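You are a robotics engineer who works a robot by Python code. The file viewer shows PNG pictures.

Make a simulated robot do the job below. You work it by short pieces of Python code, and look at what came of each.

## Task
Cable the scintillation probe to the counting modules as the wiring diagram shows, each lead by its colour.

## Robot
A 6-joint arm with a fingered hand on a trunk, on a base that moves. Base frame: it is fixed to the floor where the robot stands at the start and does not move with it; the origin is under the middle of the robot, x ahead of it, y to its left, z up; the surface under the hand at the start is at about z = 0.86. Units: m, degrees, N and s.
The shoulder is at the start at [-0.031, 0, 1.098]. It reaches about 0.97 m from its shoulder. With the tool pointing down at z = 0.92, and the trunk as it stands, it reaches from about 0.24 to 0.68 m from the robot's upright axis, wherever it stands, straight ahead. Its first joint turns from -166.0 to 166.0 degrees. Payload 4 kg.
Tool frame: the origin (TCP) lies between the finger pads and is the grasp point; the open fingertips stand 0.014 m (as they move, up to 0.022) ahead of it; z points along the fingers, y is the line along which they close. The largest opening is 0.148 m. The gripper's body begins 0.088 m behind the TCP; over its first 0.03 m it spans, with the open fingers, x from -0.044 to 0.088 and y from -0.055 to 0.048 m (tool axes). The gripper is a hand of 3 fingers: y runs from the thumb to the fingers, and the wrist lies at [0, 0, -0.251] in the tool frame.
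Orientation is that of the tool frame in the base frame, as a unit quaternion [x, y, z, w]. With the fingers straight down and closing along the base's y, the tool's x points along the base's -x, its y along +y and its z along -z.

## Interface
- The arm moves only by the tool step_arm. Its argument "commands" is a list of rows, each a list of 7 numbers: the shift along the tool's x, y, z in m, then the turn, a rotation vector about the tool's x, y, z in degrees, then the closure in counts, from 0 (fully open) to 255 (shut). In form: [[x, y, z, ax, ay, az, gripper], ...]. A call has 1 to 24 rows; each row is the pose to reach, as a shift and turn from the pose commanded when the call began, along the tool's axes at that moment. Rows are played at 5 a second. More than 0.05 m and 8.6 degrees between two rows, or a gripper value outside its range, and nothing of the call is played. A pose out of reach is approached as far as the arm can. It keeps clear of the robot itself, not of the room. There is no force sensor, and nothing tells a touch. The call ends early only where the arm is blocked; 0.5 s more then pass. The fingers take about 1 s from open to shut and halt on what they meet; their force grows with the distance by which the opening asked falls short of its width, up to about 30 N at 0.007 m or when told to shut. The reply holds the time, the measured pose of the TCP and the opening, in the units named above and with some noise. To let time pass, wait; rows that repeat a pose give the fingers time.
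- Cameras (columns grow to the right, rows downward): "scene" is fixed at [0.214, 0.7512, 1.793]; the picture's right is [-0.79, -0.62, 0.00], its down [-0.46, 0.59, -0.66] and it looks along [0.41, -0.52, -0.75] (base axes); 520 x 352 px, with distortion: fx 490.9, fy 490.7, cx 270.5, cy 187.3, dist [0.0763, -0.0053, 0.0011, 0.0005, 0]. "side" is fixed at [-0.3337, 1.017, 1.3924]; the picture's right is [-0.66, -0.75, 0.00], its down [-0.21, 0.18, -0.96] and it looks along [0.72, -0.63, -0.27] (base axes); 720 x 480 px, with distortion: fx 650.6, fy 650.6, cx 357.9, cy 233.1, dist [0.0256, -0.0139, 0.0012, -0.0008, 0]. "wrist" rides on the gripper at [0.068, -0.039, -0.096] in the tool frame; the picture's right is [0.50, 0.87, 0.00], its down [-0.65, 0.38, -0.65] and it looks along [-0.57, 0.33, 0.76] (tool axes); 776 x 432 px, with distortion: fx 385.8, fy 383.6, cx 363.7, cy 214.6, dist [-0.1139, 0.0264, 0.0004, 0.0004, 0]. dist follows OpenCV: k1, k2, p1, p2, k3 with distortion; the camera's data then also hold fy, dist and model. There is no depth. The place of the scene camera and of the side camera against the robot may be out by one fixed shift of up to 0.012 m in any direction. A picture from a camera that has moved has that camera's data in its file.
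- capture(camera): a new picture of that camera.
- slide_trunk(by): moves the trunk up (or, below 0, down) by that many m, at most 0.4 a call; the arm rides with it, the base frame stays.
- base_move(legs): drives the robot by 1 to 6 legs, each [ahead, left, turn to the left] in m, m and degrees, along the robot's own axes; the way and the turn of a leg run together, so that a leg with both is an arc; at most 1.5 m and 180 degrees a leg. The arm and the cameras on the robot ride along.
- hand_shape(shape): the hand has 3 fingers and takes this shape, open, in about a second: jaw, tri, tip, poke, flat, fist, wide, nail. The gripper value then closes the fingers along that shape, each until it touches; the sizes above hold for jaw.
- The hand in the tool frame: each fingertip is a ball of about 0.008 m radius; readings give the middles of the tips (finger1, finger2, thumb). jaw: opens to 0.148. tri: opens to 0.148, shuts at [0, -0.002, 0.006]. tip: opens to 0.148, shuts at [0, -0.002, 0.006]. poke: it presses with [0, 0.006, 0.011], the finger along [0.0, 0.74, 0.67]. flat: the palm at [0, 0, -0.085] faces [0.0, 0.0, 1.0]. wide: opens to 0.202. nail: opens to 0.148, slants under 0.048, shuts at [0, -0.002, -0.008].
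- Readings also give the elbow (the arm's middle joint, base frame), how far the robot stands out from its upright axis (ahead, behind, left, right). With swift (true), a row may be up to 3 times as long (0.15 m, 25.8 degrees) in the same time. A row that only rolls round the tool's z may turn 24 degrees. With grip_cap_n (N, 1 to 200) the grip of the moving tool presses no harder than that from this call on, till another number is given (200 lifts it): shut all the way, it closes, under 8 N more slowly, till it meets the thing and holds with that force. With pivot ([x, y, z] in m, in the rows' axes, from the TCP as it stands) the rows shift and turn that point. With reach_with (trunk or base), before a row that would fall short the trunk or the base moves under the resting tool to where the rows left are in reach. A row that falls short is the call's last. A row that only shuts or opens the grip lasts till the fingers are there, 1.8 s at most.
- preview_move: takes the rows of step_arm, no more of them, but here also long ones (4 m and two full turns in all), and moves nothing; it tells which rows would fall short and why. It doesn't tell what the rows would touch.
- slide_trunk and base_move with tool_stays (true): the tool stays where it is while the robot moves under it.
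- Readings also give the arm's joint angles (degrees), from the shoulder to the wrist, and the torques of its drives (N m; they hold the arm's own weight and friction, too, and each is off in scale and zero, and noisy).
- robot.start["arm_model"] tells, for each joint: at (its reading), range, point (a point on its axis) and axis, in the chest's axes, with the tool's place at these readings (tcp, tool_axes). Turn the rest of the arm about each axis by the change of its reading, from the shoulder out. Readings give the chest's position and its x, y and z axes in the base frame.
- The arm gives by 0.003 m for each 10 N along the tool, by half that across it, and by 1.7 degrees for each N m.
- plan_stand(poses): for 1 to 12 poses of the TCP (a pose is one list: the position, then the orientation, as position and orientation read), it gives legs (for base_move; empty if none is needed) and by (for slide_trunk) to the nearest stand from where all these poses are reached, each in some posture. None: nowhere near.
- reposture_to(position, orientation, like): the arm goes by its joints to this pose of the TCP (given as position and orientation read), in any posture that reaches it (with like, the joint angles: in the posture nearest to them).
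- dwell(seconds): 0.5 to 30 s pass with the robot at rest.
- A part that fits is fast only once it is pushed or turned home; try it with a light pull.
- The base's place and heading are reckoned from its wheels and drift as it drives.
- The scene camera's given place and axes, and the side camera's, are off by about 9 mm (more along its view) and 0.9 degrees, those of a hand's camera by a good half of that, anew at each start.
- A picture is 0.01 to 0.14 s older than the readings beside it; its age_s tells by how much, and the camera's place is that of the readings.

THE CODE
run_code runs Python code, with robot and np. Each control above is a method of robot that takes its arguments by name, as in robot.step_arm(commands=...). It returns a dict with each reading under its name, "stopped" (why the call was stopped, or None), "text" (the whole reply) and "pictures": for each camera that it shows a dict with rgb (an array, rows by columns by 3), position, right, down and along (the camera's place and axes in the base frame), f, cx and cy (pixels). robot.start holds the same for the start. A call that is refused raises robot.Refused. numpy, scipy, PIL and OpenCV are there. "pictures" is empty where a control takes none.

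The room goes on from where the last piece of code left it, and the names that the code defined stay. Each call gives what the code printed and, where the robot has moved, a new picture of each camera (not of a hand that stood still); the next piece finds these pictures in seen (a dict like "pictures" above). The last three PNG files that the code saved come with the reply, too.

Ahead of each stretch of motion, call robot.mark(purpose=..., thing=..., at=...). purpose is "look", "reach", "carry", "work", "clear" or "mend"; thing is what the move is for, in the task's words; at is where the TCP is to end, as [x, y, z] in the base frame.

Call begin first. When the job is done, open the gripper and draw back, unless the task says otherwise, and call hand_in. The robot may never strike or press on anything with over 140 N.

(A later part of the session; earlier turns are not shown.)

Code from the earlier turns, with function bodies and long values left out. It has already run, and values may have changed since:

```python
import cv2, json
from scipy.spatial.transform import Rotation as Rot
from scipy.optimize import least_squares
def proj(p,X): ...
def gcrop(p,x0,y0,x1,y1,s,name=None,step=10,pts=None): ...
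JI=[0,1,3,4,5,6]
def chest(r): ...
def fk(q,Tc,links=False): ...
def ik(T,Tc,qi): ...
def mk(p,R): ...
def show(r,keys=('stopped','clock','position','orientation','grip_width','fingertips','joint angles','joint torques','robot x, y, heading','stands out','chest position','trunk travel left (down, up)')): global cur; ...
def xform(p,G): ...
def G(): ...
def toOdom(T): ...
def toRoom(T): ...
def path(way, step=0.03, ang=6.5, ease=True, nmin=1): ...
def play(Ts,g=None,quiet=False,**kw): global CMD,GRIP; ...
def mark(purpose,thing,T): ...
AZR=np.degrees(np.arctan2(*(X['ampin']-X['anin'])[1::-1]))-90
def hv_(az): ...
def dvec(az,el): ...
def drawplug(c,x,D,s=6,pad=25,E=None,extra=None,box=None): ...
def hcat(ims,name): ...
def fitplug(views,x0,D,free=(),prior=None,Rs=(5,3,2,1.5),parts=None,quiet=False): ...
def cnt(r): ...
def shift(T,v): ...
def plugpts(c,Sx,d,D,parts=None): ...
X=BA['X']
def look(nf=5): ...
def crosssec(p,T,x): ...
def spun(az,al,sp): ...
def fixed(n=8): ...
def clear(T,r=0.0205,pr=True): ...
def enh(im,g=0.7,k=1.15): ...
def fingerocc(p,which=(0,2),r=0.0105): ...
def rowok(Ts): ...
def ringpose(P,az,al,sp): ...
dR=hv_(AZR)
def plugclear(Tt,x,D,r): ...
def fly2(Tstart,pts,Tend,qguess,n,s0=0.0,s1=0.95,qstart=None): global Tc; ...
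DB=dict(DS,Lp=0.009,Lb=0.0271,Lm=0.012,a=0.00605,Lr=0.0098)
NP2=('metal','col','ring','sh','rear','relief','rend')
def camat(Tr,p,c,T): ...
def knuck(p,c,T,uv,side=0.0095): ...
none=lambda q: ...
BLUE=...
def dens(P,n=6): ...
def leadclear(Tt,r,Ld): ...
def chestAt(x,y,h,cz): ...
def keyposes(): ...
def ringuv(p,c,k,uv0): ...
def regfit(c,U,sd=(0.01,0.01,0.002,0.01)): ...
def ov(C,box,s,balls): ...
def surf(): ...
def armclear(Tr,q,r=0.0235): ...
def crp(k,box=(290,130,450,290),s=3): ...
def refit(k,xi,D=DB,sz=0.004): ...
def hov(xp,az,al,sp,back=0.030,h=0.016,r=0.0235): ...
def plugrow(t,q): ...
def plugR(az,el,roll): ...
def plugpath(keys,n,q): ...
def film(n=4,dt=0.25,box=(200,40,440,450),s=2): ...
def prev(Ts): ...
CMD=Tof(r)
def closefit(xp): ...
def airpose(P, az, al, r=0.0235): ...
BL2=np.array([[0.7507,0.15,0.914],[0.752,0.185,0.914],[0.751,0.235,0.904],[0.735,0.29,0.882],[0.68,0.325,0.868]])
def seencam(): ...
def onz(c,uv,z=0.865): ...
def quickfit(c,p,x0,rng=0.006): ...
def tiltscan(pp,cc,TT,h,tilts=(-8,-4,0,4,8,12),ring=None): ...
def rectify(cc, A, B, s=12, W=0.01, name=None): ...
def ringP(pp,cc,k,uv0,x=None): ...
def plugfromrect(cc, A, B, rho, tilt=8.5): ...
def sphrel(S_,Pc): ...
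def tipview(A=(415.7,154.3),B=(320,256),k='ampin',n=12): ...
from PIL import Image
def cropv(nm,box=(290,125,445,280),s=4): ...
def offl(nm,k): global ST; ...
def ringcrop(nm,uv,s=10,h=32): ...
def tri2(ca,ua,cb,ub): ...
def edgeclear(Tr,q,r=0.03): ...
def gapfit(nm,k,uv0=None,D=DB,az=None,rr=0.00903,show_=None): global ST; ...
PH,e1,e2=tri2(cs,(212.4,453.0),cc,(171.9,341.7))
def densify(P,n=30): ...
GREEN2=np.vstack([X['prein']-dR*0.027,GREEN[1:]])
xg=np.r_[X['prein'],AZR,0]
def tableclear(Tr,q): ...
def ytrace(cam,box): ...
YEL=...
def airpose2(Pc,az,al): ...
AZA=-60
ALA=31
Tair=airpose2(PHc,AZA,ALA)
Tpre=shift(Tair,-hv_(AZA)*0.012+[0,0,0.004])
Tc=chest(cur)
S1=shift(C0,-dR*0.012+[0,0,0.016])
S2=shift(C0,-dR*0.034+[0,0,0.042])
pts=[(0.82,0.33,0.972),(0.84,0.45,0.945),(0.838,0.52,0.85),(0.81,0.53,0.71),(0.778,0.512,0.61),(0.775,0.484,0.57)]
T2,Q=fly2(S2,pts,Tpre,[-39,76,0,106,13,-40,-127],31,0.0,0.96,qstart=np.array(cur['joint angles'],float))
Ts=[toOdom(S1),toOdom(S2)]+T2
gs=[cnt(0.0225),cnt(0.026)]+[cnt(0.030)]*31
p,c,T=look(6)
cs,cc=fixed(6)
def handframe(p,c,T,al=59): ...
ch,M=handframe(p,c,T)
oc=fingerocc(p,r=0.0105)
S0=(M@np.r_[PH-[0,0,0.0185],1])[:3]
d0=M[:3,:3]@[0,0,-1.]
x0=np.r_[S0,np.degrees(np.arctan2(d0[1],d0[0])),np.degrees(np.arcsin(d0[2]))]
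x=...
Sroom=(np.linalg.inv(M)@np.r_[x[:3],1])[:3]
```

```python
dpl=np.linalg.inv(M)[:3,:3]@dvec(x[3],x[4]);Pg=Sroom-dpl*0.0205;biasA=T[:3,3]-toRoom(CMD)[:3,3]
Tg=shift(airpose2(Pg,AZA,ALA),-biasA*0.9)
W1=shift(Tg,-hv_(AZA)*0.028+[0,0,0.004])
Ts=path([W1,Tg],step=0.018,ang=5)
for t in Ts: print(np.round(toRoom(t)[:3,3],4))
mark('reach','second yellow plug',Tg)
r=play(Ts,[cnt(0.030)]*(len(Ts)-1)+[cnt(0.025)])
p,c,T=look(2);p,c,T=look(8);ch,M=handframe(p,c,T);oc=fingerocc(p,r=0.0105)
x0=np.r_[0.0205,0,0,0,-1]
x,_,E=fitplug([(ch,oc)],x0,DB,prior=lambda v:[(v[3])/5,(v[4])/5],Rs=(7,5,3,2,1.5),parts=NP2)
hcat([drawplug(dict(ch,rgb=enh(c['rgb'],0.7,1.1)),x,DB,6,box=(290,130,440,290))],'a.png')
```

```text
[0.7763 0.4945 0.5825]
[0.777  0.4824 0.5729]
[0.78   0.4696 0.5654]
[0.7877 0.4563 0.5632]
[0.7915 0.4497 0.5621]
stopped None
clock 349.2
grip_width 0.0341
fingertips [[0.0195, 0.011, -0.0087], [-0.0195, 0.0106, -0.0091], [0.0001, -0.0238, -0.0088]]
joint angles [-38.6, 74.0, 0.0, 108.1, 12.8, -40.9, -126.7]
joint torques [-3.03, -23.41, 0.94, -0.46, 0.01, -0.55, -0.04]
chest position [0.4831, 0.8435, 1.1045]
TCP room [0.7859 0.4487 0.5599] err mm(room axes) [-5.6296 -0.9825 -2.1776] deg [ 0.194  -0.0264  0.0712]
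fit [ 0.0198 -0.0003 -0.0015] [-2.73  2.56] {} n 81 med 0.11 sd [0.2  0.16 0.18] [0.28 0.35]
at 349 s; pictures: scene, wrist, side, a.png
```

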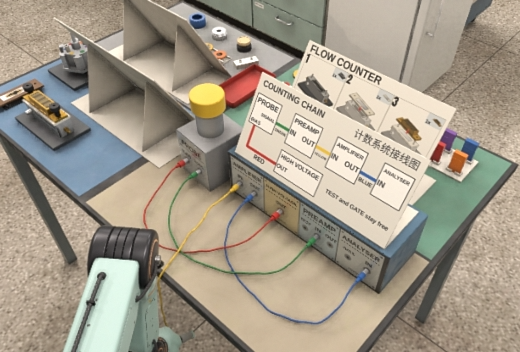

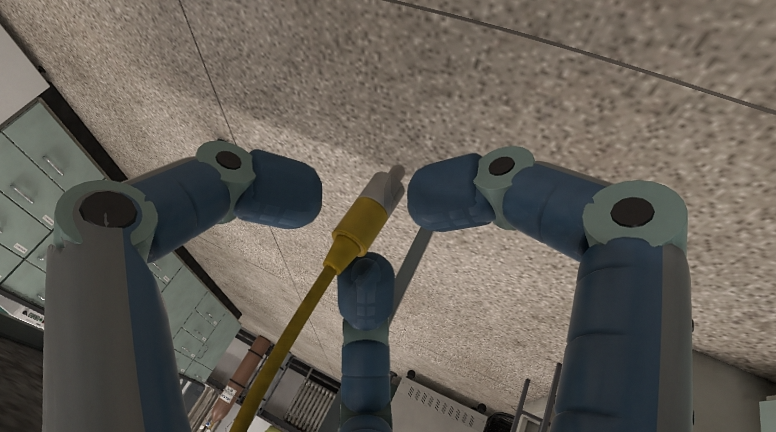

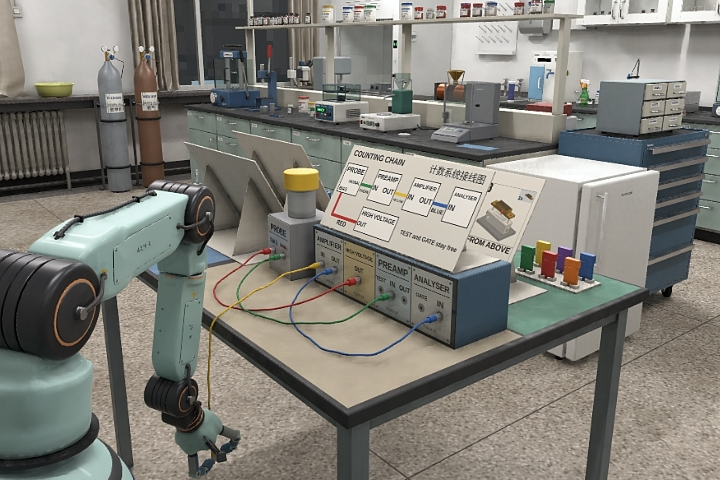

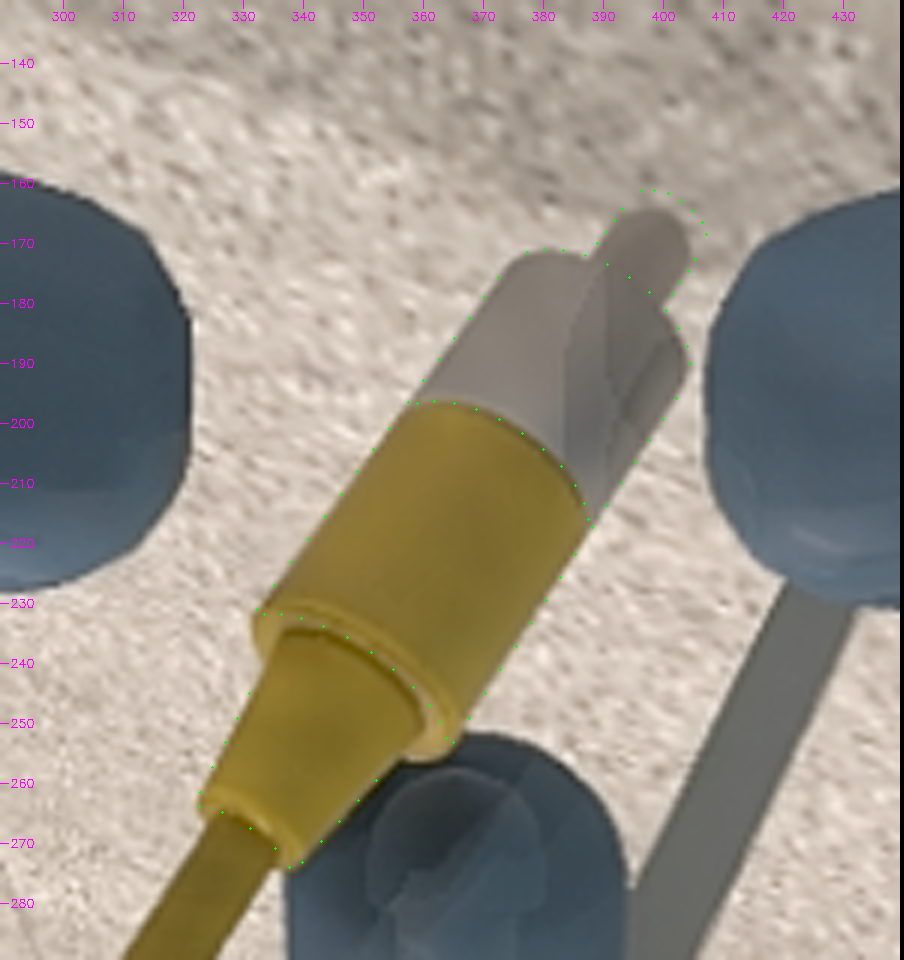

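```python
C0=toRoom(CMD);Mi=np.linalg.inv(M)
Tg=shift(C0,Mi[:3,:3]@np.array([0.0003,0.0005,-0.0012]))
mark('reach','second yellow plug',Tg)
r=play([toOdom(Tg)]*4,[cnt(0.019),cnt(0.0155),cnt(0.012),cnt(0.0095)],grip_cap_n=10)
def gripfit(x0=None,al=59,n=8,box=(290,130,440,290),Rs=(6,4,3,2,1.5),parts=NP2):
    p,c,T=look(2);p,c,T=look(n);ch,M=handframe(p,c,T,al);oc=fingerocc(p,r=0.0095)
    tp=(np.array(p['tips'])@T[:3,:3].T+T[:3,3])@M[:3,:3].T+M[:3,3]
    def pr(v):
        d=dvec(v[3],v[4]);q=tp-v[:3];rad=np.linalg.norm(q-np.outer(q@d,d),axis=1);return list((rad-rad.mean())/0.0012)
    best=[]
    for el in ((0,8,16,24,31) if x0 is None else (None,)):
        xi=np.r_[dvec(0,-el)*0.0205+tp.mean(0),0,-el] if x0 is None else x0
        x,_,E=fitplug([(ch,oc)],xi,DB,prior=pr,Rs=Rs,parts=parts,quiet=True)
        best.append((int(sum(((np.abs(((proj(ch,P)-e)*n_).sum(1))<0.6)&ok).sum() for (t_,P),(e,n_,ok) in zip(plugpts(ch,x[:3],dvec(x[3],x[4]),DB,parts),E[0]))),*x))
    best.sort(reverse=True);x=np.array(best[0][1:]);print([b[0] for b in best],np.round(x[:3]*1e3,1),np.round(x[3:],1));crosssec(p,M@T,x)
    hcat([drawplug(dict(ch,rgb=enh(c['rgb'],0.6,1.2)),x,DB,6,box=box)],'a.png');return p,c,T,M,x
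p,c,T,M,x=gripfit()
```

```text
stopped None
clock 351.0
grip_width 0.0118
fingertips [[0.0086, 0.005, -0.0097], [-0.0087, 0.0066, -0.0105], [0.0001, -0.0137, -0.0091]]
joint angles [-38.6, 74.0, 0.0, 107.9, 12.8, -40.7, -126.8]
joint torques [-2.98, -23.11, 1.05, -0.52, 0.08, -0.37, -0.11]
chest position [0.4832, 0.8436, 1.1045]
TCP room [0.7868 0.4492 0.5584] err mm(room axes) [-4.9201  0.7606 -3.3786] deg [ 0.194  -0.0264  0.0712]
[32, 27, 20, 19, 17] [17.8  2.6 -7.9] [ -0.1 -20.4]
f1 along -19.3 left -2.7 up 11.3 radial 11.6 ang 103
f2 along -22.7 left -12.7 up -2.5 radial 13.0 ang -169
th along -21.8 left 9.2 up -5.3 radial 10.6 ang -30
at 351 s; pictures: scene, wrist, side, a.png
```

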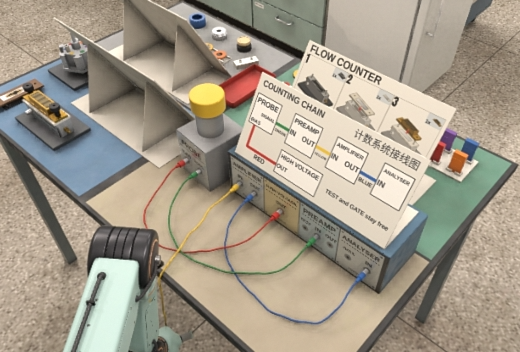

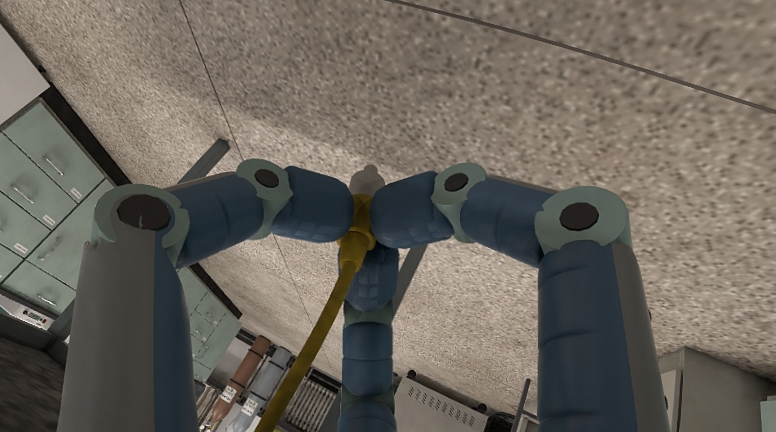

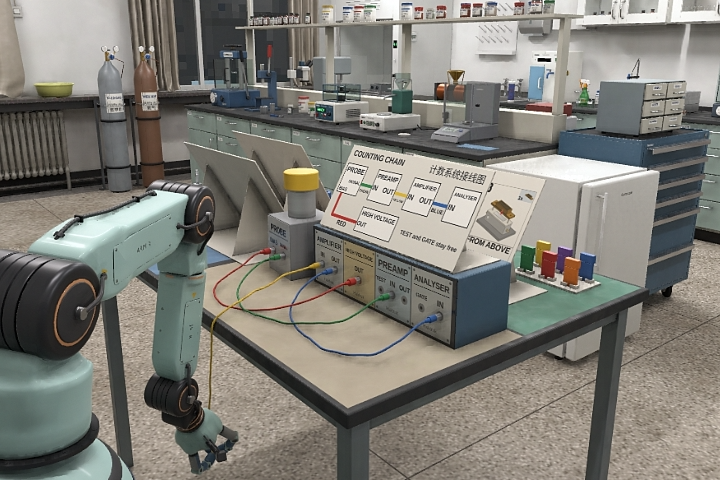

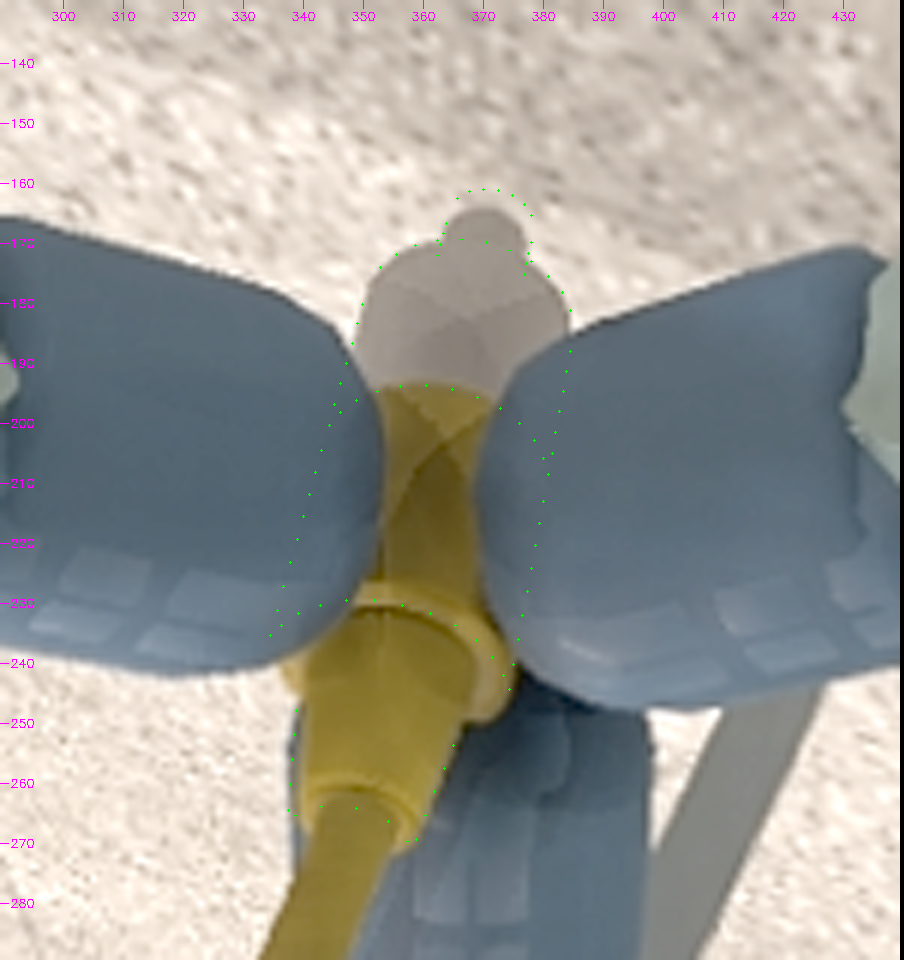

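```python
def gripfit2(p,c,T,al=80,azs=(-10,-5,0,5,10),els=(-8,0,8),box=(320,145,410,285),parts=NP2,s0=0.021,sg=0.0012):
    ch,M=handframe(p,c,T,al);oc=fingerocc(p,r=0.0085)
    tp=(np.array(p['tips'])@T[:3,:3].T+T[:3,3])@M[:3,:3].T+M[:3,3]
    def pr(v):
        d=dvec(v[3],v[4]);q=tp-v[:3];rad=np.linalg.norm(q-np.outer(q@d,d),axis=1);return list((rad-rad.mean())/sg)
    best=[]
    for az in azs:
      for el in els:
        xi=np.r_[dvec(az,el)*s0+tp.mean(0),az,el]
        x,_,E=fitplug([(ch,oc)],xi,DB,prior=pr,Rs=(4,3,2,1.5),parts=parts,quiet=True)
        best.append((int(sum(((np.abs(((proj(ch,P)-e)*n_).sum(1))<0.6)&ok).sum() for (t_,P),(e,n_,ok) in zip(plugpts(ch,x[:3],dvec(x[3],x[4]),DB,parts),E[0]))),*x))
    best.sort(reverse=True)
    for b in best[:5]: print(b[0],np.round(np.array(b[1:4])*1e3,1),np.round(b[4:],1))
    x=np.array(best[0][1:]);crosssec(p,M@T,x)
    hcat([drawplug(dict(ch,rgb=enh(c['rgb'],0.6,1.2)),x,DB,8,box=box)],'a.png');return M,x
M,x=gripfit2(p,c,T)
cs,cc=fixed(8);Mi=np.linalg.inv(M);Sr=(Mi@np.r_[x[:3],1])[:3];dr=Mi[:3,:3]@dvec(x[3],x[4])
Image.fromarray(np.array(gcrop(cs,170,400,260,480,10,pts=proj(cs,[Sr,Sr+dr*0.009,Sr-dr*0.037])))).save('b.png')
```

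```text
34 [20.4  2.8  1.4] [3.2 7.4]
29 [21.6  1.5 -2.3] [ 3.5 -2.4]
28 [20.   0.1  1.6] [-3.3  6.5]
27 [20.3  2.3 -1.6] [ 2.7 -1.9]
26 [20.2 -3.8 -1.5] [-8.4 -2.2]
f1 along -19.2 left -1.7 up 11.2 radial 11.3 ang 98
f2 along -24.8 left -11.5 up -2.0 radial 11.7 ang -170
th along -23.0 left 10.4 up -5.0 radial 11.5 ang -26
at 351 s; pictures: a.png, b.png
```

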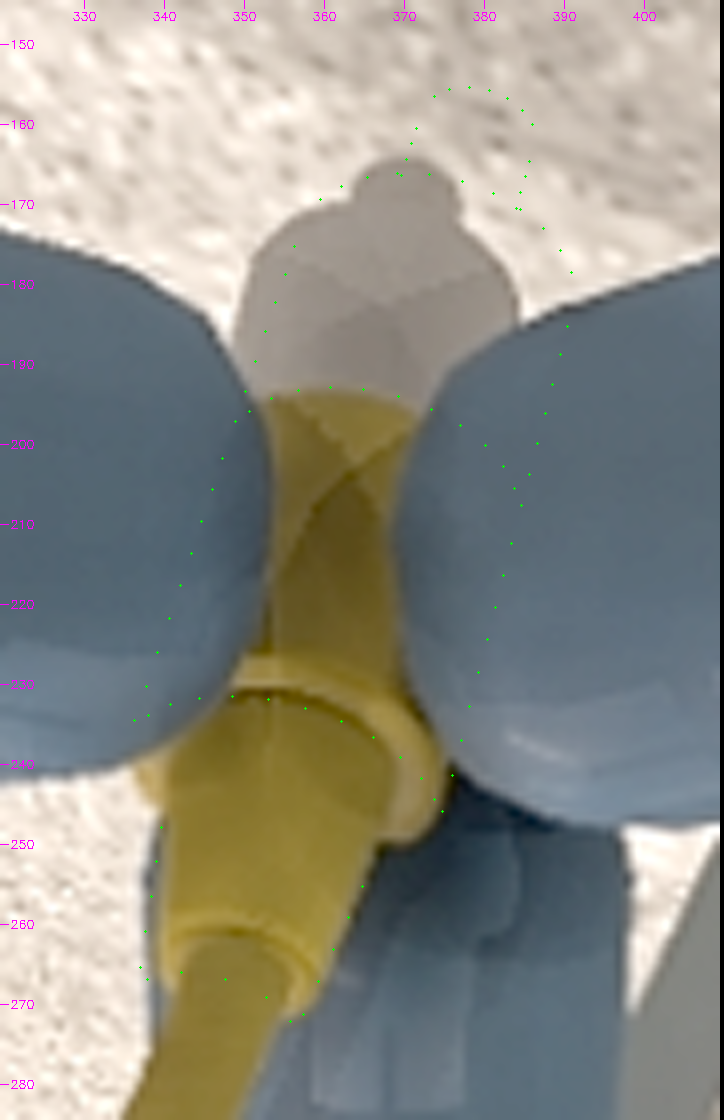

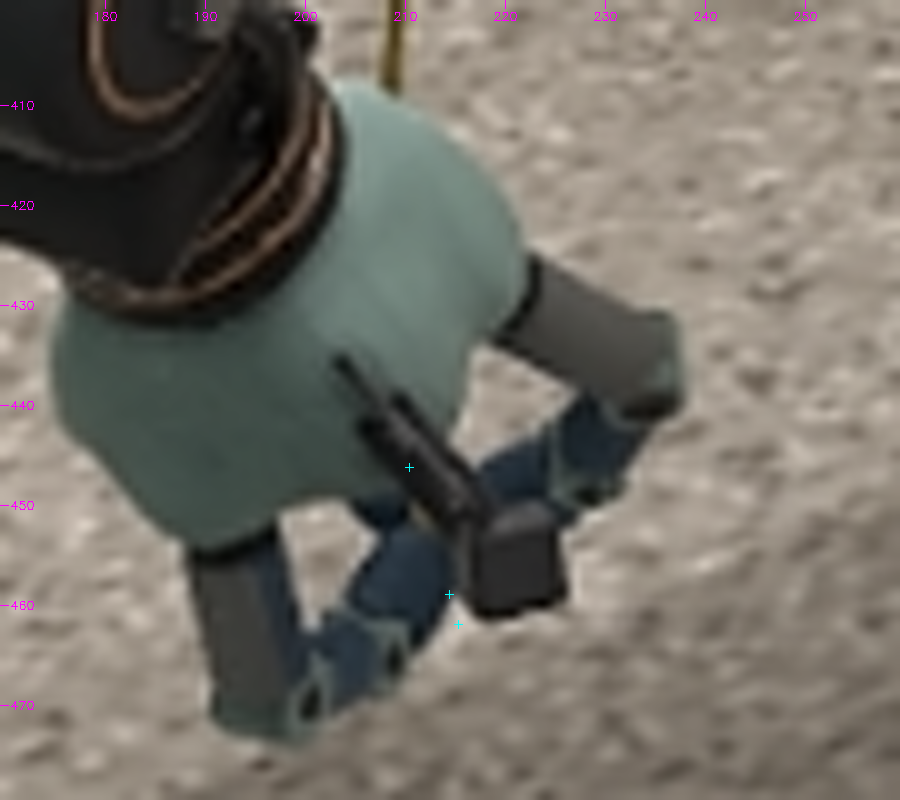

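```python
def circ(x,s,r,n=180):
    d=dvec(x[3],x[4]);l=np.cross([0,0,1.],d);l/=np.linalg.norm(l);w=np.cross(d,l);th=np.linspace(0,2*np.pi,n)[:,None];return x[:3]+d*s+r*(np.cos(th)*l+np.sin(th)*w)
def polyd(uv,Pq):
    A=uv[:-1][None];B=uv[1:][None];Pq=np.array(Pq,float)[:,None];t=np.clip(((Pq-A)*(B-A)).sum(2)/(((B-A)**2).sum(2)+1e-12),0,1)[...,None];D_=Pq-(A+t*(B-A));dd=np.linalg.norm(D_,axis=2);i=dd.argmin(1);k=np.arange(len(i))
    tg=(B-A)[0,i];return dd[k,i]*np.sign(tg[:,0]*D_[k,i,1]-tg[:,1]*D_[k,i,0])
def sphout(cam,S_,r,n=90):
    v=S_-cam['position'];v/=np.linalg.norm(v);a=np.cross(v,[0,0,1.]);a/=np.linalg.norm(a);b=np.cross(v,a);th=np.linspace(0,2*np.pi,n)[:,None];return S_+r*(np.cos(th)*a+np.sin(th)*b)
def curves(cam,x,D=DB):
    d=dvec(x[3],x[4]);o={'sh':circ(x,0,D['a']),'ring':circ(x,-D['Lm'],D['a']),'rear':circ(x,-D['Lb'],D['a']),'tail':circ(x,-D['Lb']-D['Lr'],D['r2']),'base':circ(x,-D['Lb'],D['r1']),'pin':sphout(cam,x[:3]+d*0.0066,0.0024)}
    return o
def pickfit(cam,x0,picks,prior=None,D=DB):
    def f(x):
        cv_=curves(cam,x,D);r=[]
        for k,Pq in picks.items():
            if k=='sil':
                L=[P for t,P in plugpts(cam,x[:3],dvec(x[3],x[4]),D,('metal',))];L=[proj(cam,np.array([P[0]+(P[0]-P[-1])*0.5,P[-1]+(P[-1]-P[0])*2])) for P in L]
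                a,b=polyd(L[0],Pq),polyd(L[1],Pq);r.append(np.where(np.abs(a)<np.abs(b),a,b)/0.35)
            else: r.append(polyd(proj(cam,cv_[k]),Pq)/0.35)
        if prior: r.append(np.ravel(prior(x)))
        return np.concatenate(r)
    s=least_squares(f,x0,x_scale=[1e-3]*3+[1,1]);sd=np.sqrt(np.diag(np.linalg.inv(s.jac.T@s.jac)));print('pickfit',np.round(s.x[:3]*1e3,2),np.round(s.x[3:],2),'rms %.2f px'%(np.sqrt(np.mean(s.fun**2))*.35),'sd',np.round(sd[:3]*1e3,2),np.round(sd[3:],2));return s.x
def drawcurves(cam,x,box,s=8,extra=None):
    im=gcrop(cam,*box,s)
    for k,P in list(curves(cam,x).items())+([('e',extra)] if extra is not None else []):
        for u,v in proj(cam,P)[::4]: cv2.circle(im,(int((u-box[0]+.5)*s),int((v-box[1]+.5)*s)),1,(0,255,0) if k!='e' else (0,255,255),-1)
    return im
picks={'sh':[(351.4,175.8),(355.8,171.6),(360.8,170.0),(379.5,174.5),(383.3,179.5)],'sil':[(349.0,185.1),(384.6,183.3)],'ring':[(352.6,194.3),(360.8,193.1),(371.4,195.1)],
'rear':[(349.5,226.9),(355.8,226.5),(363.3,228.5),(370.8,233.5),(375.1,242),(373.3,248.3),(336.5,240.8)],'tail':[(342.6,260.8),(348.3,259.9),(355.8,262.6),(359.5,268.3),(339.5,265)],'pin':[(363.9,167.6),(369.5,164.1),(375.1,166),(377.3,170.1)]}
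ch,M=handframe(p,c,T,80);x=pickfit(ch,np.r_[0.021,0,-0.001,0,0],picks);crosssec(p,M@T,x)
hcat([drawcurves(dict(ch,rgb=enh(c['rgb'],0.6,1.2)),x,(320,145,410,285))],'a.png')
```

```text
pickfit [21.97  1.06 -2.32] [-0.36 -0.47] rms 0.38 px sd [0.41 0.26 0.22] [0.26 0.21]
f1 along -22.0 left -1.2 up 12.2 radial 12.3 ang 96
f2 along -25.1 left -11.3 up -1.6 radial 11.4 ang -172
th along -24.3 left 10.7 up -4.3 radial 11.5 ang -22
at 351 s; pictures: a.png
```

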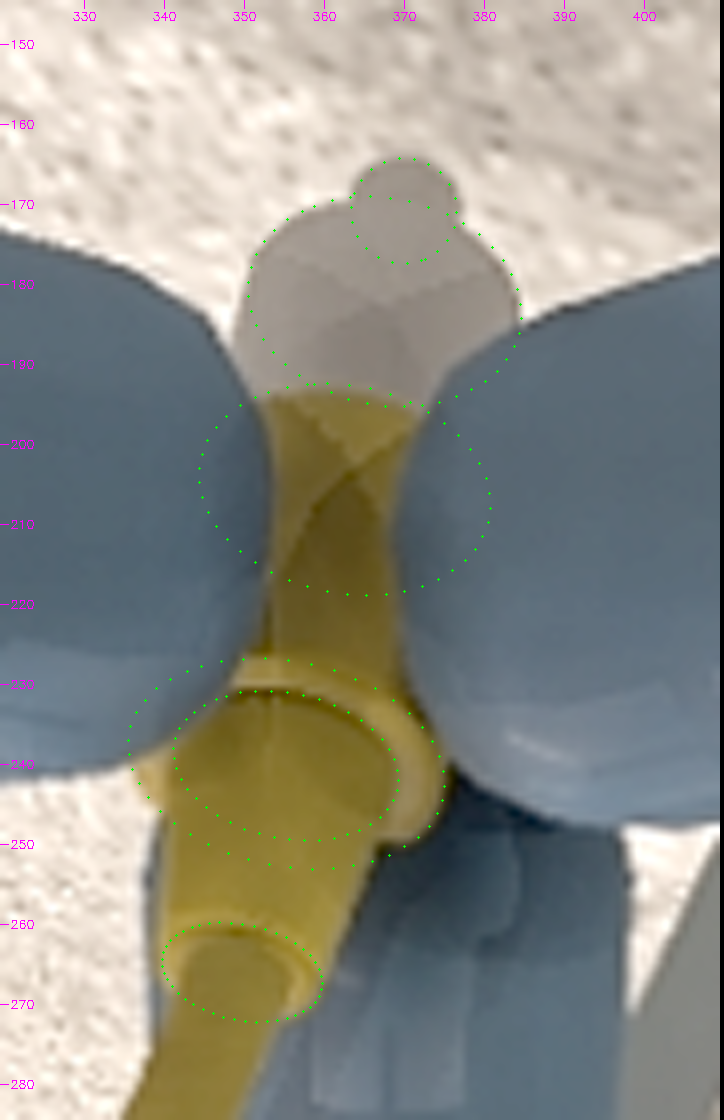

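```python
def inhand(M,T,x):
    A=np.linalg.inv(M@T);return (A@np.r_[x[:3],1])[:3],A[:3,:3]@dvec(x[3],x[4])
St,dt=inhand(M,T,x);print(St,dt)
def holdpose(Psh,sp,el=0,az=None,St_=None,dt_=None):
    St_=St if St_ is None else St_;dt_=dt if dt_ is None else dt_;az=AZR if az is None else az
    R=spun(az,80,sp);d=R@dt_;dd=dvec(az,el);R=Rot.from_rotvec(np.cross(d,dd)).as_matrix()@R
    return mk(np.array(Psh)-R@St_,R)
for el in (0,-3):
  for sp in (-25,-20,-15,-10):
    Tg=holdpose(X['preout'],sp,el);q,e=ik(toOdom(Tg),Tc,[-7,33,0,115,12,-45,10]);o=clear(Tg,0.012,False)
    print(el,sp,np.round(q[JI]),'green plug %.1f lead %.1f'%(plugclear(Tg,xg,DB,0.012)*1e3,leadclear(Tg,0.012,GREEN2)*1e3),'blue %.0f'%(leadclear(Tg,0.012,BLUE)*1e3),'rack',o['rack'][0],'table',o['table'],'wrist %.0f'%(tableclear(Tg,q)*1e3),'exit',np.round(Tg[:3,:3]@-hv_(30),2))
print('exit now',T[:3,:3]@-hv_(30))
for t in T2[::-4]: print(np.round(toRoom(t)[:3,3],3),np.round(toRoom(t)[:3,:3]@-hv_(30),2))
```

```text
[ 0.0019 -0.0002  0.014 ] [0.1403 0.0882 0.9862]
0 -25 [-10.  45. 117.  16. -73.  31.] green plug 11.6 lead 0.1 blue 26 rack 13.3 table (np.float64(8.0), np.float64(21.9)) wrist 35 exit [-0.41  0.19 -0.89]
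0 -20 [-10.  45. 117.  15. -72.  36.] green plug 9.6 lead -2.9 blue 27 rack 13.3 table (np.float64(11.0), np.float64(22.8)) wrist 37 exit [-0.33  0.18 -0.93]
0 -15 [ -9.  45. 117.  13. -72.  41.] green plug 7.5 lead -5.5 blue 27 rack 13.3 table (np.float64(14.2), np.float64(22.6)) wrist 37 exit [-0.25  0.18 -0.95]
0 -10 [ -9.  45. 117.  12. -72.  47.] green plug 5.4 lead -7.0 blue 27 rack 13.3 table (np.float64(17.7), np.float64(22.6)) wrist 38 exit [-0.16  0.17 -0.97]
-3 -25 [-10.  43. 117.  16. -68.  30.] green plug 10.7 lead -1.4 blue 35 rack 12.6 table (np.float64(11.4), np.float64(27.7)) wrist 49 exit [-0.41  0.23 -0.88]
-3 -20 [-10.  43. 117.  15. -68.  35.] green plug 8.7 lead -3.7 blue 36 rack 12.6 table (np.float64(14.3), np.float64(28.6)) wrist 50 exit [-0.33  0.23 -0.92]
-3 -15 [ -9.  43. 118.  14. -68.  41.] green plug 6.7 lead -6.4 blue 35 rack 12.6 table (np.float64(17.6), np.float64(28.5)) wrist 51 exit [-0.25  0.23 -0.94]
-3 -10 [ -9.  43. 118.  12. -67.  46.] green plug 4.6 lead -9.8 blue 36 rack 12.5 table (np.float64(21.0), np.float64(28.5)) wrist 52 exit [-0.16  0.22 -0.96]
exit now [ 0.4274 -0.7426  0.5156]
[0.787 0.456 0.559] [ 0.43 -0.74  0.52]
[0.778 0.512 0.609] [ 0.28 -0.84  0.46]
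[0.805 0.529 0.694] [-0.09 -0.88  0.46]
[0.829 0.527 0.785] [-0.49 -0.8   0.36]
[0.839 0.513 0.873] [-0.81 -0.58  0.09]
[0.84  0.451 0.944] [-0.92 -0.24 -0.3 ]
[0.826 0.365 0.969] [-0.74  0.1  -0.67]
[0.813 0.274 0.97 ] [-0.31  0.25 -0.92]
at 351 s; pictures: none, as the robot has not moved
```

```python
from scipy.interpolate import PchipInterpolator
def jointpath(pts,wr,qa,step=0.034,ang=8.0,N=240):
    # TCP spline through pts (room); wr: wrist joints at each point; rows evenly spaced in cost, eased at both ends
    pts=np.array(pts,float);L=np.r_[0,np.cumsum(np.linalg.norm(np.diff(pts,axis=0),axis=1))];L/=L[-1];sp=PchipInterpolator(L,pts);sw=PchipInterpolator(L,np.array(wr,float));Gi=np.linalg.inv(G())
    def at(s,q):
        q=q.copy();q[4:]=sw(s);P=Gi[:3,:3]@sp(s)+Gi[:3,3]
        def f(v):
            qq=q.copy();qq[[0,1,3]]=v;return (fk(qq,Tc)[:3,3]-P)*1000
        q[[0,1,3]]=least_squares(f,q[[0,1,3]]).x;return q
    S=np.linspace(0,1,N//3);Q=[];q=qa.copy()
    for s in S: q=at(s,q);Q.append(q)
    Tt=[fk(q,Tc) for q in Q];cst=np.r_[0,np.cumsum([max(np.linalg.norm(A[:3,3]-B[:3,3])/step,np.degrees(Rot.from_matrix(A[:3,:3].T@B[:3,:3]).magnitude())/ang) for A,B in zip(Tt[:-1],Tt[1:])])]
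    n=int(np.ceil(cst[-1]+1.6));w=np.ones(n);w[0]=0.5;w[-1]=0.3;w[-2]=0.65;ss=np.interp(np.cumsum(w)/w.sum()*cst[-1],cst,S);Q2=[at(s,Q[int(round(s*(len(S)-1)))]) for s in ss]
    return [fk(q,Tc) for q in Q2],np.array(Q2)
Tc=chest(cur);SP=-22
Tst=holdpose(X['preout']-dR*0.032+[0,0,0.003],SP,-1);Tst=shift(Tst,[0.0015,0,0.0015])
qa,_=ik(CMD,Tc,cur['joint angles']);qb,e=ik(toOdom(Tst),Tc,[-10,43,0,117,15,-70,33]);print(qa,qb,e)
P0=toRoom(CMD)[:3,3]
pts=[P0,(0.812,0.478,0.625),(0.842,0.505,0.725),(0.85,0.51,0.84),(0.835,0.465,0.945),(0.76,0.385,0.985),(0.63,0.305,0.985),(0.548,0.25,0.953),Tst[:3,3]]
wr=[qa[4:],(13,-41,-108),(14,-40,-74),(15,-42,-38),(16,-47,-5),(16,-54,20),(15,-62,31),(15,-68,33),qb[4:]]
Ts,Q=jointpath(pts,wr,qa);Ts[-1]=toOdom(Tst)
for t,q in zip(Ts,Q):
    tr=toRoom(t);z=tr[:3,2];ec,Lr=edgeclear(tr,q,0.012);o=clear(tr,0.012,False);print(np.round(tr[:3,3],3),np.round(q[JI]),'az %.0f al %.0f'%(np.degrees(np.arctan2(z[1],z[0])),np.degrees(np.arccos(-z[2]))),list(ec.values()),'exit',np.round(tr[:3,:3]@-hv_(30),1),'rack %.0f'%min(o['rack']),'G %.0f B %.0f'%(leadclear(tr,0.012,GREEN2)*1e3,leadclear(tr,0.012,BLUE)*1e3),'wrist r %.2f'%np.hypot(Lr[4][0]-0.48,Lr[4][1]-0.80))
rowok(Ts)
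```

```text
[ -39.1847   73.9008    0.      107.6399   13.3099  -40.2647 -126.7821] [-11.0286  42.7771   0.     123.1188  16.0416 -75.2482  34.4935] 2.377053638056419e-06
[0.796 0.456 0.576] [ -40.   72.  110.   13.  -41. -123.] az -59 al 31 [88, 94, 81, 63] exit [ 0.4 -0.8  0.5] rack 360 G 206 B 212 wrist r 0.34
[0.806 0.47  0.605] [ -42.   68.  115.   13.  -41. -114.] az -56 al 31 [85, 94, 89, 79] exit [ 0.3 -0.8  0.5] rack 360 G 207 B 217 wrist r 0.34
[0.815 0.481 0.634] [ -44.   63.  119.   13.  -41. -105.] az -54 al 32 [82, 92, 99, 95] exit [ 0.1 -0.9  0.5] rack 358 G 209 B 220 wrist r 0.33
[0.825 0.491 0.661] [-46.  60. 122.  13. -41. -96.] az -52 al 32 [81, 83, 108, 108] exit [ 0.  -0.9  0.5] rack 358 G 211 B 225 wrist r 0.33
[0.833 0.498 0.686] [-47.  56. 124.  14. -40. -87.] az -50 al 33 [78, 78, 119, 122] exit [-0.1 -0.9  0.4] rack 360 G 214 B 229 wrist r 0.33
[0.84  0.503 0.71 ] [-49.  52. 127.  14. -40. -79.] az -49 al 34 [74, 74, 130, 137] exit [-0.2 -0.9  0.4] rack 355 G 217 B 233 wrist r 0.33
[0.843 0.506 0.735] [-50.  49. 129.  14. -40. -71.] az -48 al 35 [63, 73, 142, 152] exit [-0.4 -0.9  0.3] rack 348 G 216 B 236 wrist r 0.33
[0.846 0.507 0.76 ] [-50.  45. 132.  14. -40. -63.] az -48 al 37 [57, 75, 155, 168] exit [-0.5 -0.8  0.2] rack 343 G 215 B 235 wrist r 0.32
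[0.848 0.509 0.785] [-51.  42. 134.  15. -41. -55.] az -47 al 38 [55, 78, 170, 184] exit [-0.6 -0.8  0.2] rack 340 G 216 B 236 wrist r 0.32
[0.849 0.51  0.81 ] [-52.  38. 136.  15. -41. -47.] az -47 al 40 [56, 82, 185, 201] exit [-0.7 -0.7  0.1] rack 339 G 219 B 238 wrist r 0.31
[0.85  0.51  0.834] [-52.  34. 138.  15. -42. -40.] az -47 al 42 [59, 90, 199, 217] exit [-0.7 -0.7 -0. ] rack 338 G 221 B 242 wrist r 0.30
[0.85  0.508 0.858] [-52.  31. 140.  15. -43. -32.] az -47 al 45 [62, 98, 213, 232] exit [-0.8 -0.6 -0.1] rack 336 G 218 B 245 wrist r 0.30
[0.848 0.502 0.882] [-52.  28. 141.  15. -43. -26.] az -48 al 47 [68, 105, 223, 244] exit [-0.8 -0.5 -0.2] rack 330 G 213 B 242 wrist r 0.29
[0.845 0.492 0.905] [-52.  25. 142.  16. -44. -19.] az -49 al 50 [75, 111, 232, 253] exit [-0.9 -0.4 -0.3] rack 322 G 209 B 236 wrist r 0.29
[0.841 0.48  0.925] [-51.  23. 143.  16. -46. -13.] az -50 al 53 [81, 117, 237, 260] exit [-0.9 -0.3 -0.4] rack 313 G 204 B 231 wrist r 0.29
[0.836 0.467 0.942] [-50.  21. 143.  16. -47.  -6.] az -51 al 55 [85, 122, 240, 263] exit [-0.8 -0.3 -0.5] rack 303 G 198 B 224 wrist r 0.28
[0.828 0.453 0.956] [-48.  20. 143.  16. -48.   0.] az -53 al 58 [86, 123, 240, 264] exit [-0.8 -0.2 -0.6] rack 290 G 189 B 214 wrist r 0.28
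[0.813 0.435 0.967] [-46.  19. 143.  16. -50.   7.] az -56 al 60 [88, 124, 238, 262] exit [-0.8 -0.1 -0.6] rack 275 G 177 B 201 wrist r 0.28
[0.794 0.416 0.977] [-43.  18. 143.  16. -51.  13.] az -59 al 62 [92, 124, 233, 259] exit [-0.7  0.  -0.7] rack 258 G 163 B 185 wrist r 0.28
[0.771 0.394 0.984] [-40.  18. 143.  16. -53.  18.] az -63 al 64 [95, 123, 226, 252] exit [-0.6  0.1 -0.8] rack 238 G 146 B 167 wrist r 0.28
[0.744 0.373 0.985] [-37.  18. 143.  16. -55.  22.] az -67 al 65 [92, 118, 215, 242] exit [-0.6  0.2 -0.8] rack 219 G 128 B 148 wrist r 0.28
[0.716 0.355 0.985] [-33.  19. 143.  16. -57.  25.] az -71 al 66 [92, 115, 205, 232] exit [-0.5  0.2 -0.8] rack 202 G 116 B 130 wrist r 0.28
[0.687 0.338 0.985] [-30.  20. 142.  15. -59.  28.] az -75 al 67 [91, 114, 196, 223] exit [-0.5  0.2 -0.8] rack 186 G 101 B 118 wrist r 0.28
[0.658 0.322 0.985] [-26.  21. 142.  15. -60.  30.] az -78 al 69 [91, 112, 185, 214] exit [-0.5  0.2 -0.9] rack 169 G 91 B 105 wrist r 0.28
[0.629 0.304 0.985] [-23.  22. 141.  15. -62.  31.] az -82 al 70 [90, 109, 174, 202] exit [-0.4  0.3 -0.9] rack 150 G 86 B 92 wrist r 0.29
[0.6   0.287 0.98 ] [-19.  24. 139.  15. -64.  32.] az -86 al 71 [83, 102, 159, 188] exit [-0.4  0.3 -0.9] rack 132 G 76 B 79 wrist r 0.29
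[0.573 0.271 0.968] [-16.  27. 137.  15. -66.  32.] az -89 al 72 [71, 90, 140, 169] exit [-0.4  0.3 -0.9] rack 115 G 62 B 66 wrist r 0.30
[0.549 0.252 0.954] [-14.  31. 134.  15. -68.  33.] az -92 al 74 [55, 73, 114, 144] exit [-0.4  0.3 -0.9] rack 94 G 39 B 59 wrist r 0.32
[0.533 0.227 0.938] [-12.  37. 129.  15. -71.  34.] az -94 al 76 [36, 52, 82, 111] exit [-0.4  0.2 -0.9] rack 70 G 14 B 51 wrist r 0.34
[0.526 0.211 0.926] [-11.  41. 125.  16. -74.  34.] az -95 al 79 [22, 36, 57, 87] exit [-0.4  0.2 -0.9] rack 53 G -1 B 38 wrist r 0.35
[0.523 0.203 0.92 ] [-11.  43. 123.  16. -75.  34.] az -96 al 80 [15, 28, 45, 75] exit [-0.4  0.2 -0.9] rack 45 G -3 B 31 wrist r 0.36
max turn 7.9 max step 0.034 rows 31
at 351 s; pictures: none, as the robot has not moved
```

```python
TsC=Ts;print(prev(TsC))
mark('carry','second yellow plug',Tst)
r=play(TsC[:20],254.0,grip_cap_n=13)
p,c,T=look(6);ch,M=handframe(p,c,T,80)
hcat([drawcurves(dict(ch,rgb=enh(c['rgb'],0.6,1.2)),x,(320,145,410,285))],'a.png')
```

```text
every row is in reach
stopped None
clock 355.6
grip_width 0.011
fingertips [[0.0074, 0.0054, -0.0096], [-0.0104, 0.0054, -0.0098], [0.0001, -0.0137, -0.0091]]
joint angles [-39.2, 17.6, 0.0, 143.5, 14.6, -52.9, 18.5]
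joint torques [-2.65, -14.99, 0.93, -3.35, 0.04, -0.95, -0.06]
chest position [0.4833, 0.8436, 1.1045]
TCP room [0.7664 0.3932 0.9824] err mm(room axes) [-4.2906 -0.7922 -1.7303] deg [ 0.2501 -0.0066 -0.0975]
at 356 s; pictures: scene, wrist, side, a.png
```

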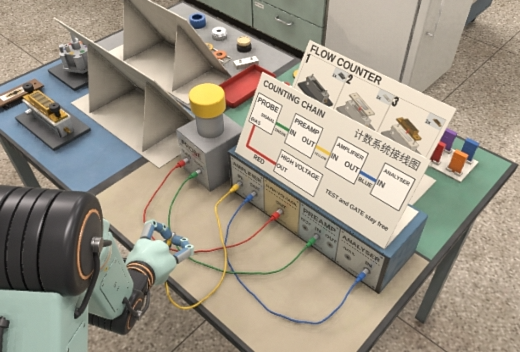

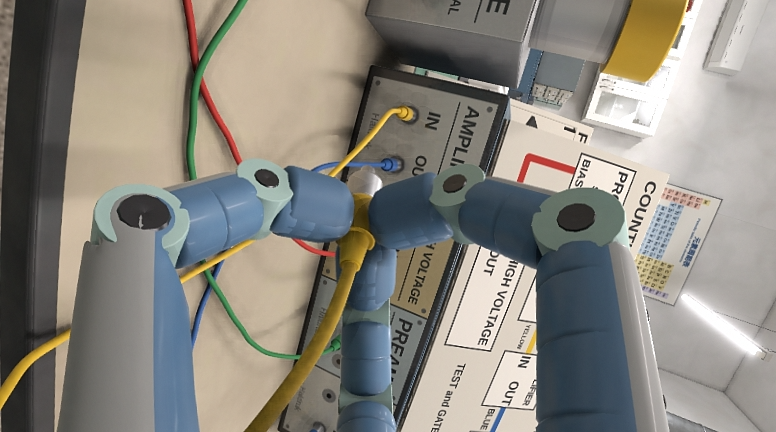

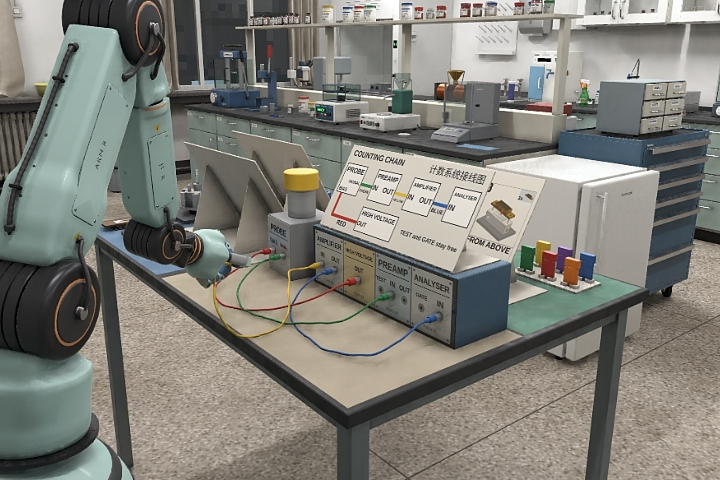

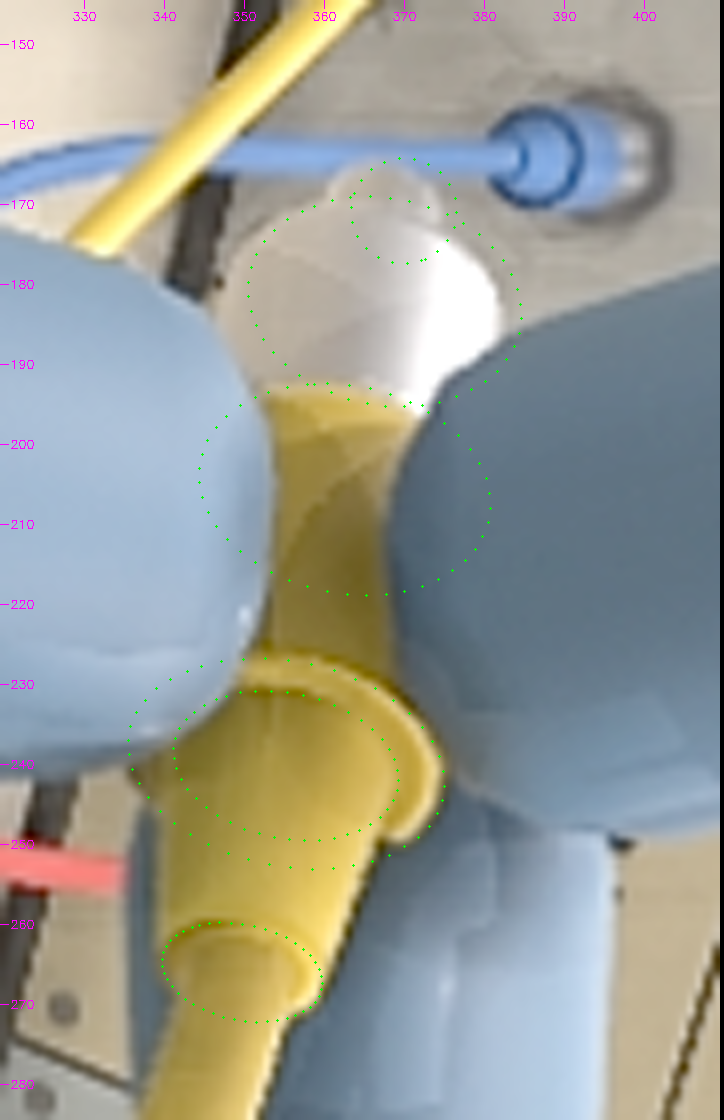

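```python
mark('carry','second yellow plug',Tst)
r=play(TsC[20:])
p,c,T=look(2);p,c,T=look(14);ce=dict(c,rgb=enh(c['rgb'],0.6,1.2))
Image.fromarray(gcrop(ce,320,100,420,285,8,pts=proj(c,[X['preout']]))).save('a.png')
print(T[:3,3]-toRoom(CMD)[:3,3]);VS1=(p,c,T)
```

```text
stopped None
clock 358.2
grip_width 0.011
fingertips [[0.0074, 0.0054, -0.0096], [-0.0104, 0.0054, -0.0098], [0.0001, -0.0137, -0.0091]]
joint angles [-10.8, 42.9, 0.0, 123.1, 16.0, -75.4, 34.2]
joint torques [-2.22, -22.85, 1.06, -2.29, 0.12, -1.05, -0.08]
chest position [0.4832, 0.8435, 1.1045]
TCP room [0.5209 0.2029 0.9178] err mm(room axes) [-2.5222  0.2004 -2.0646] deg [-0.1125 -0.1854 -0.2056]
[-0.0009  0.0008 -0.0003]
at 358 s; pictures: scene, wrist, side, a.png
```

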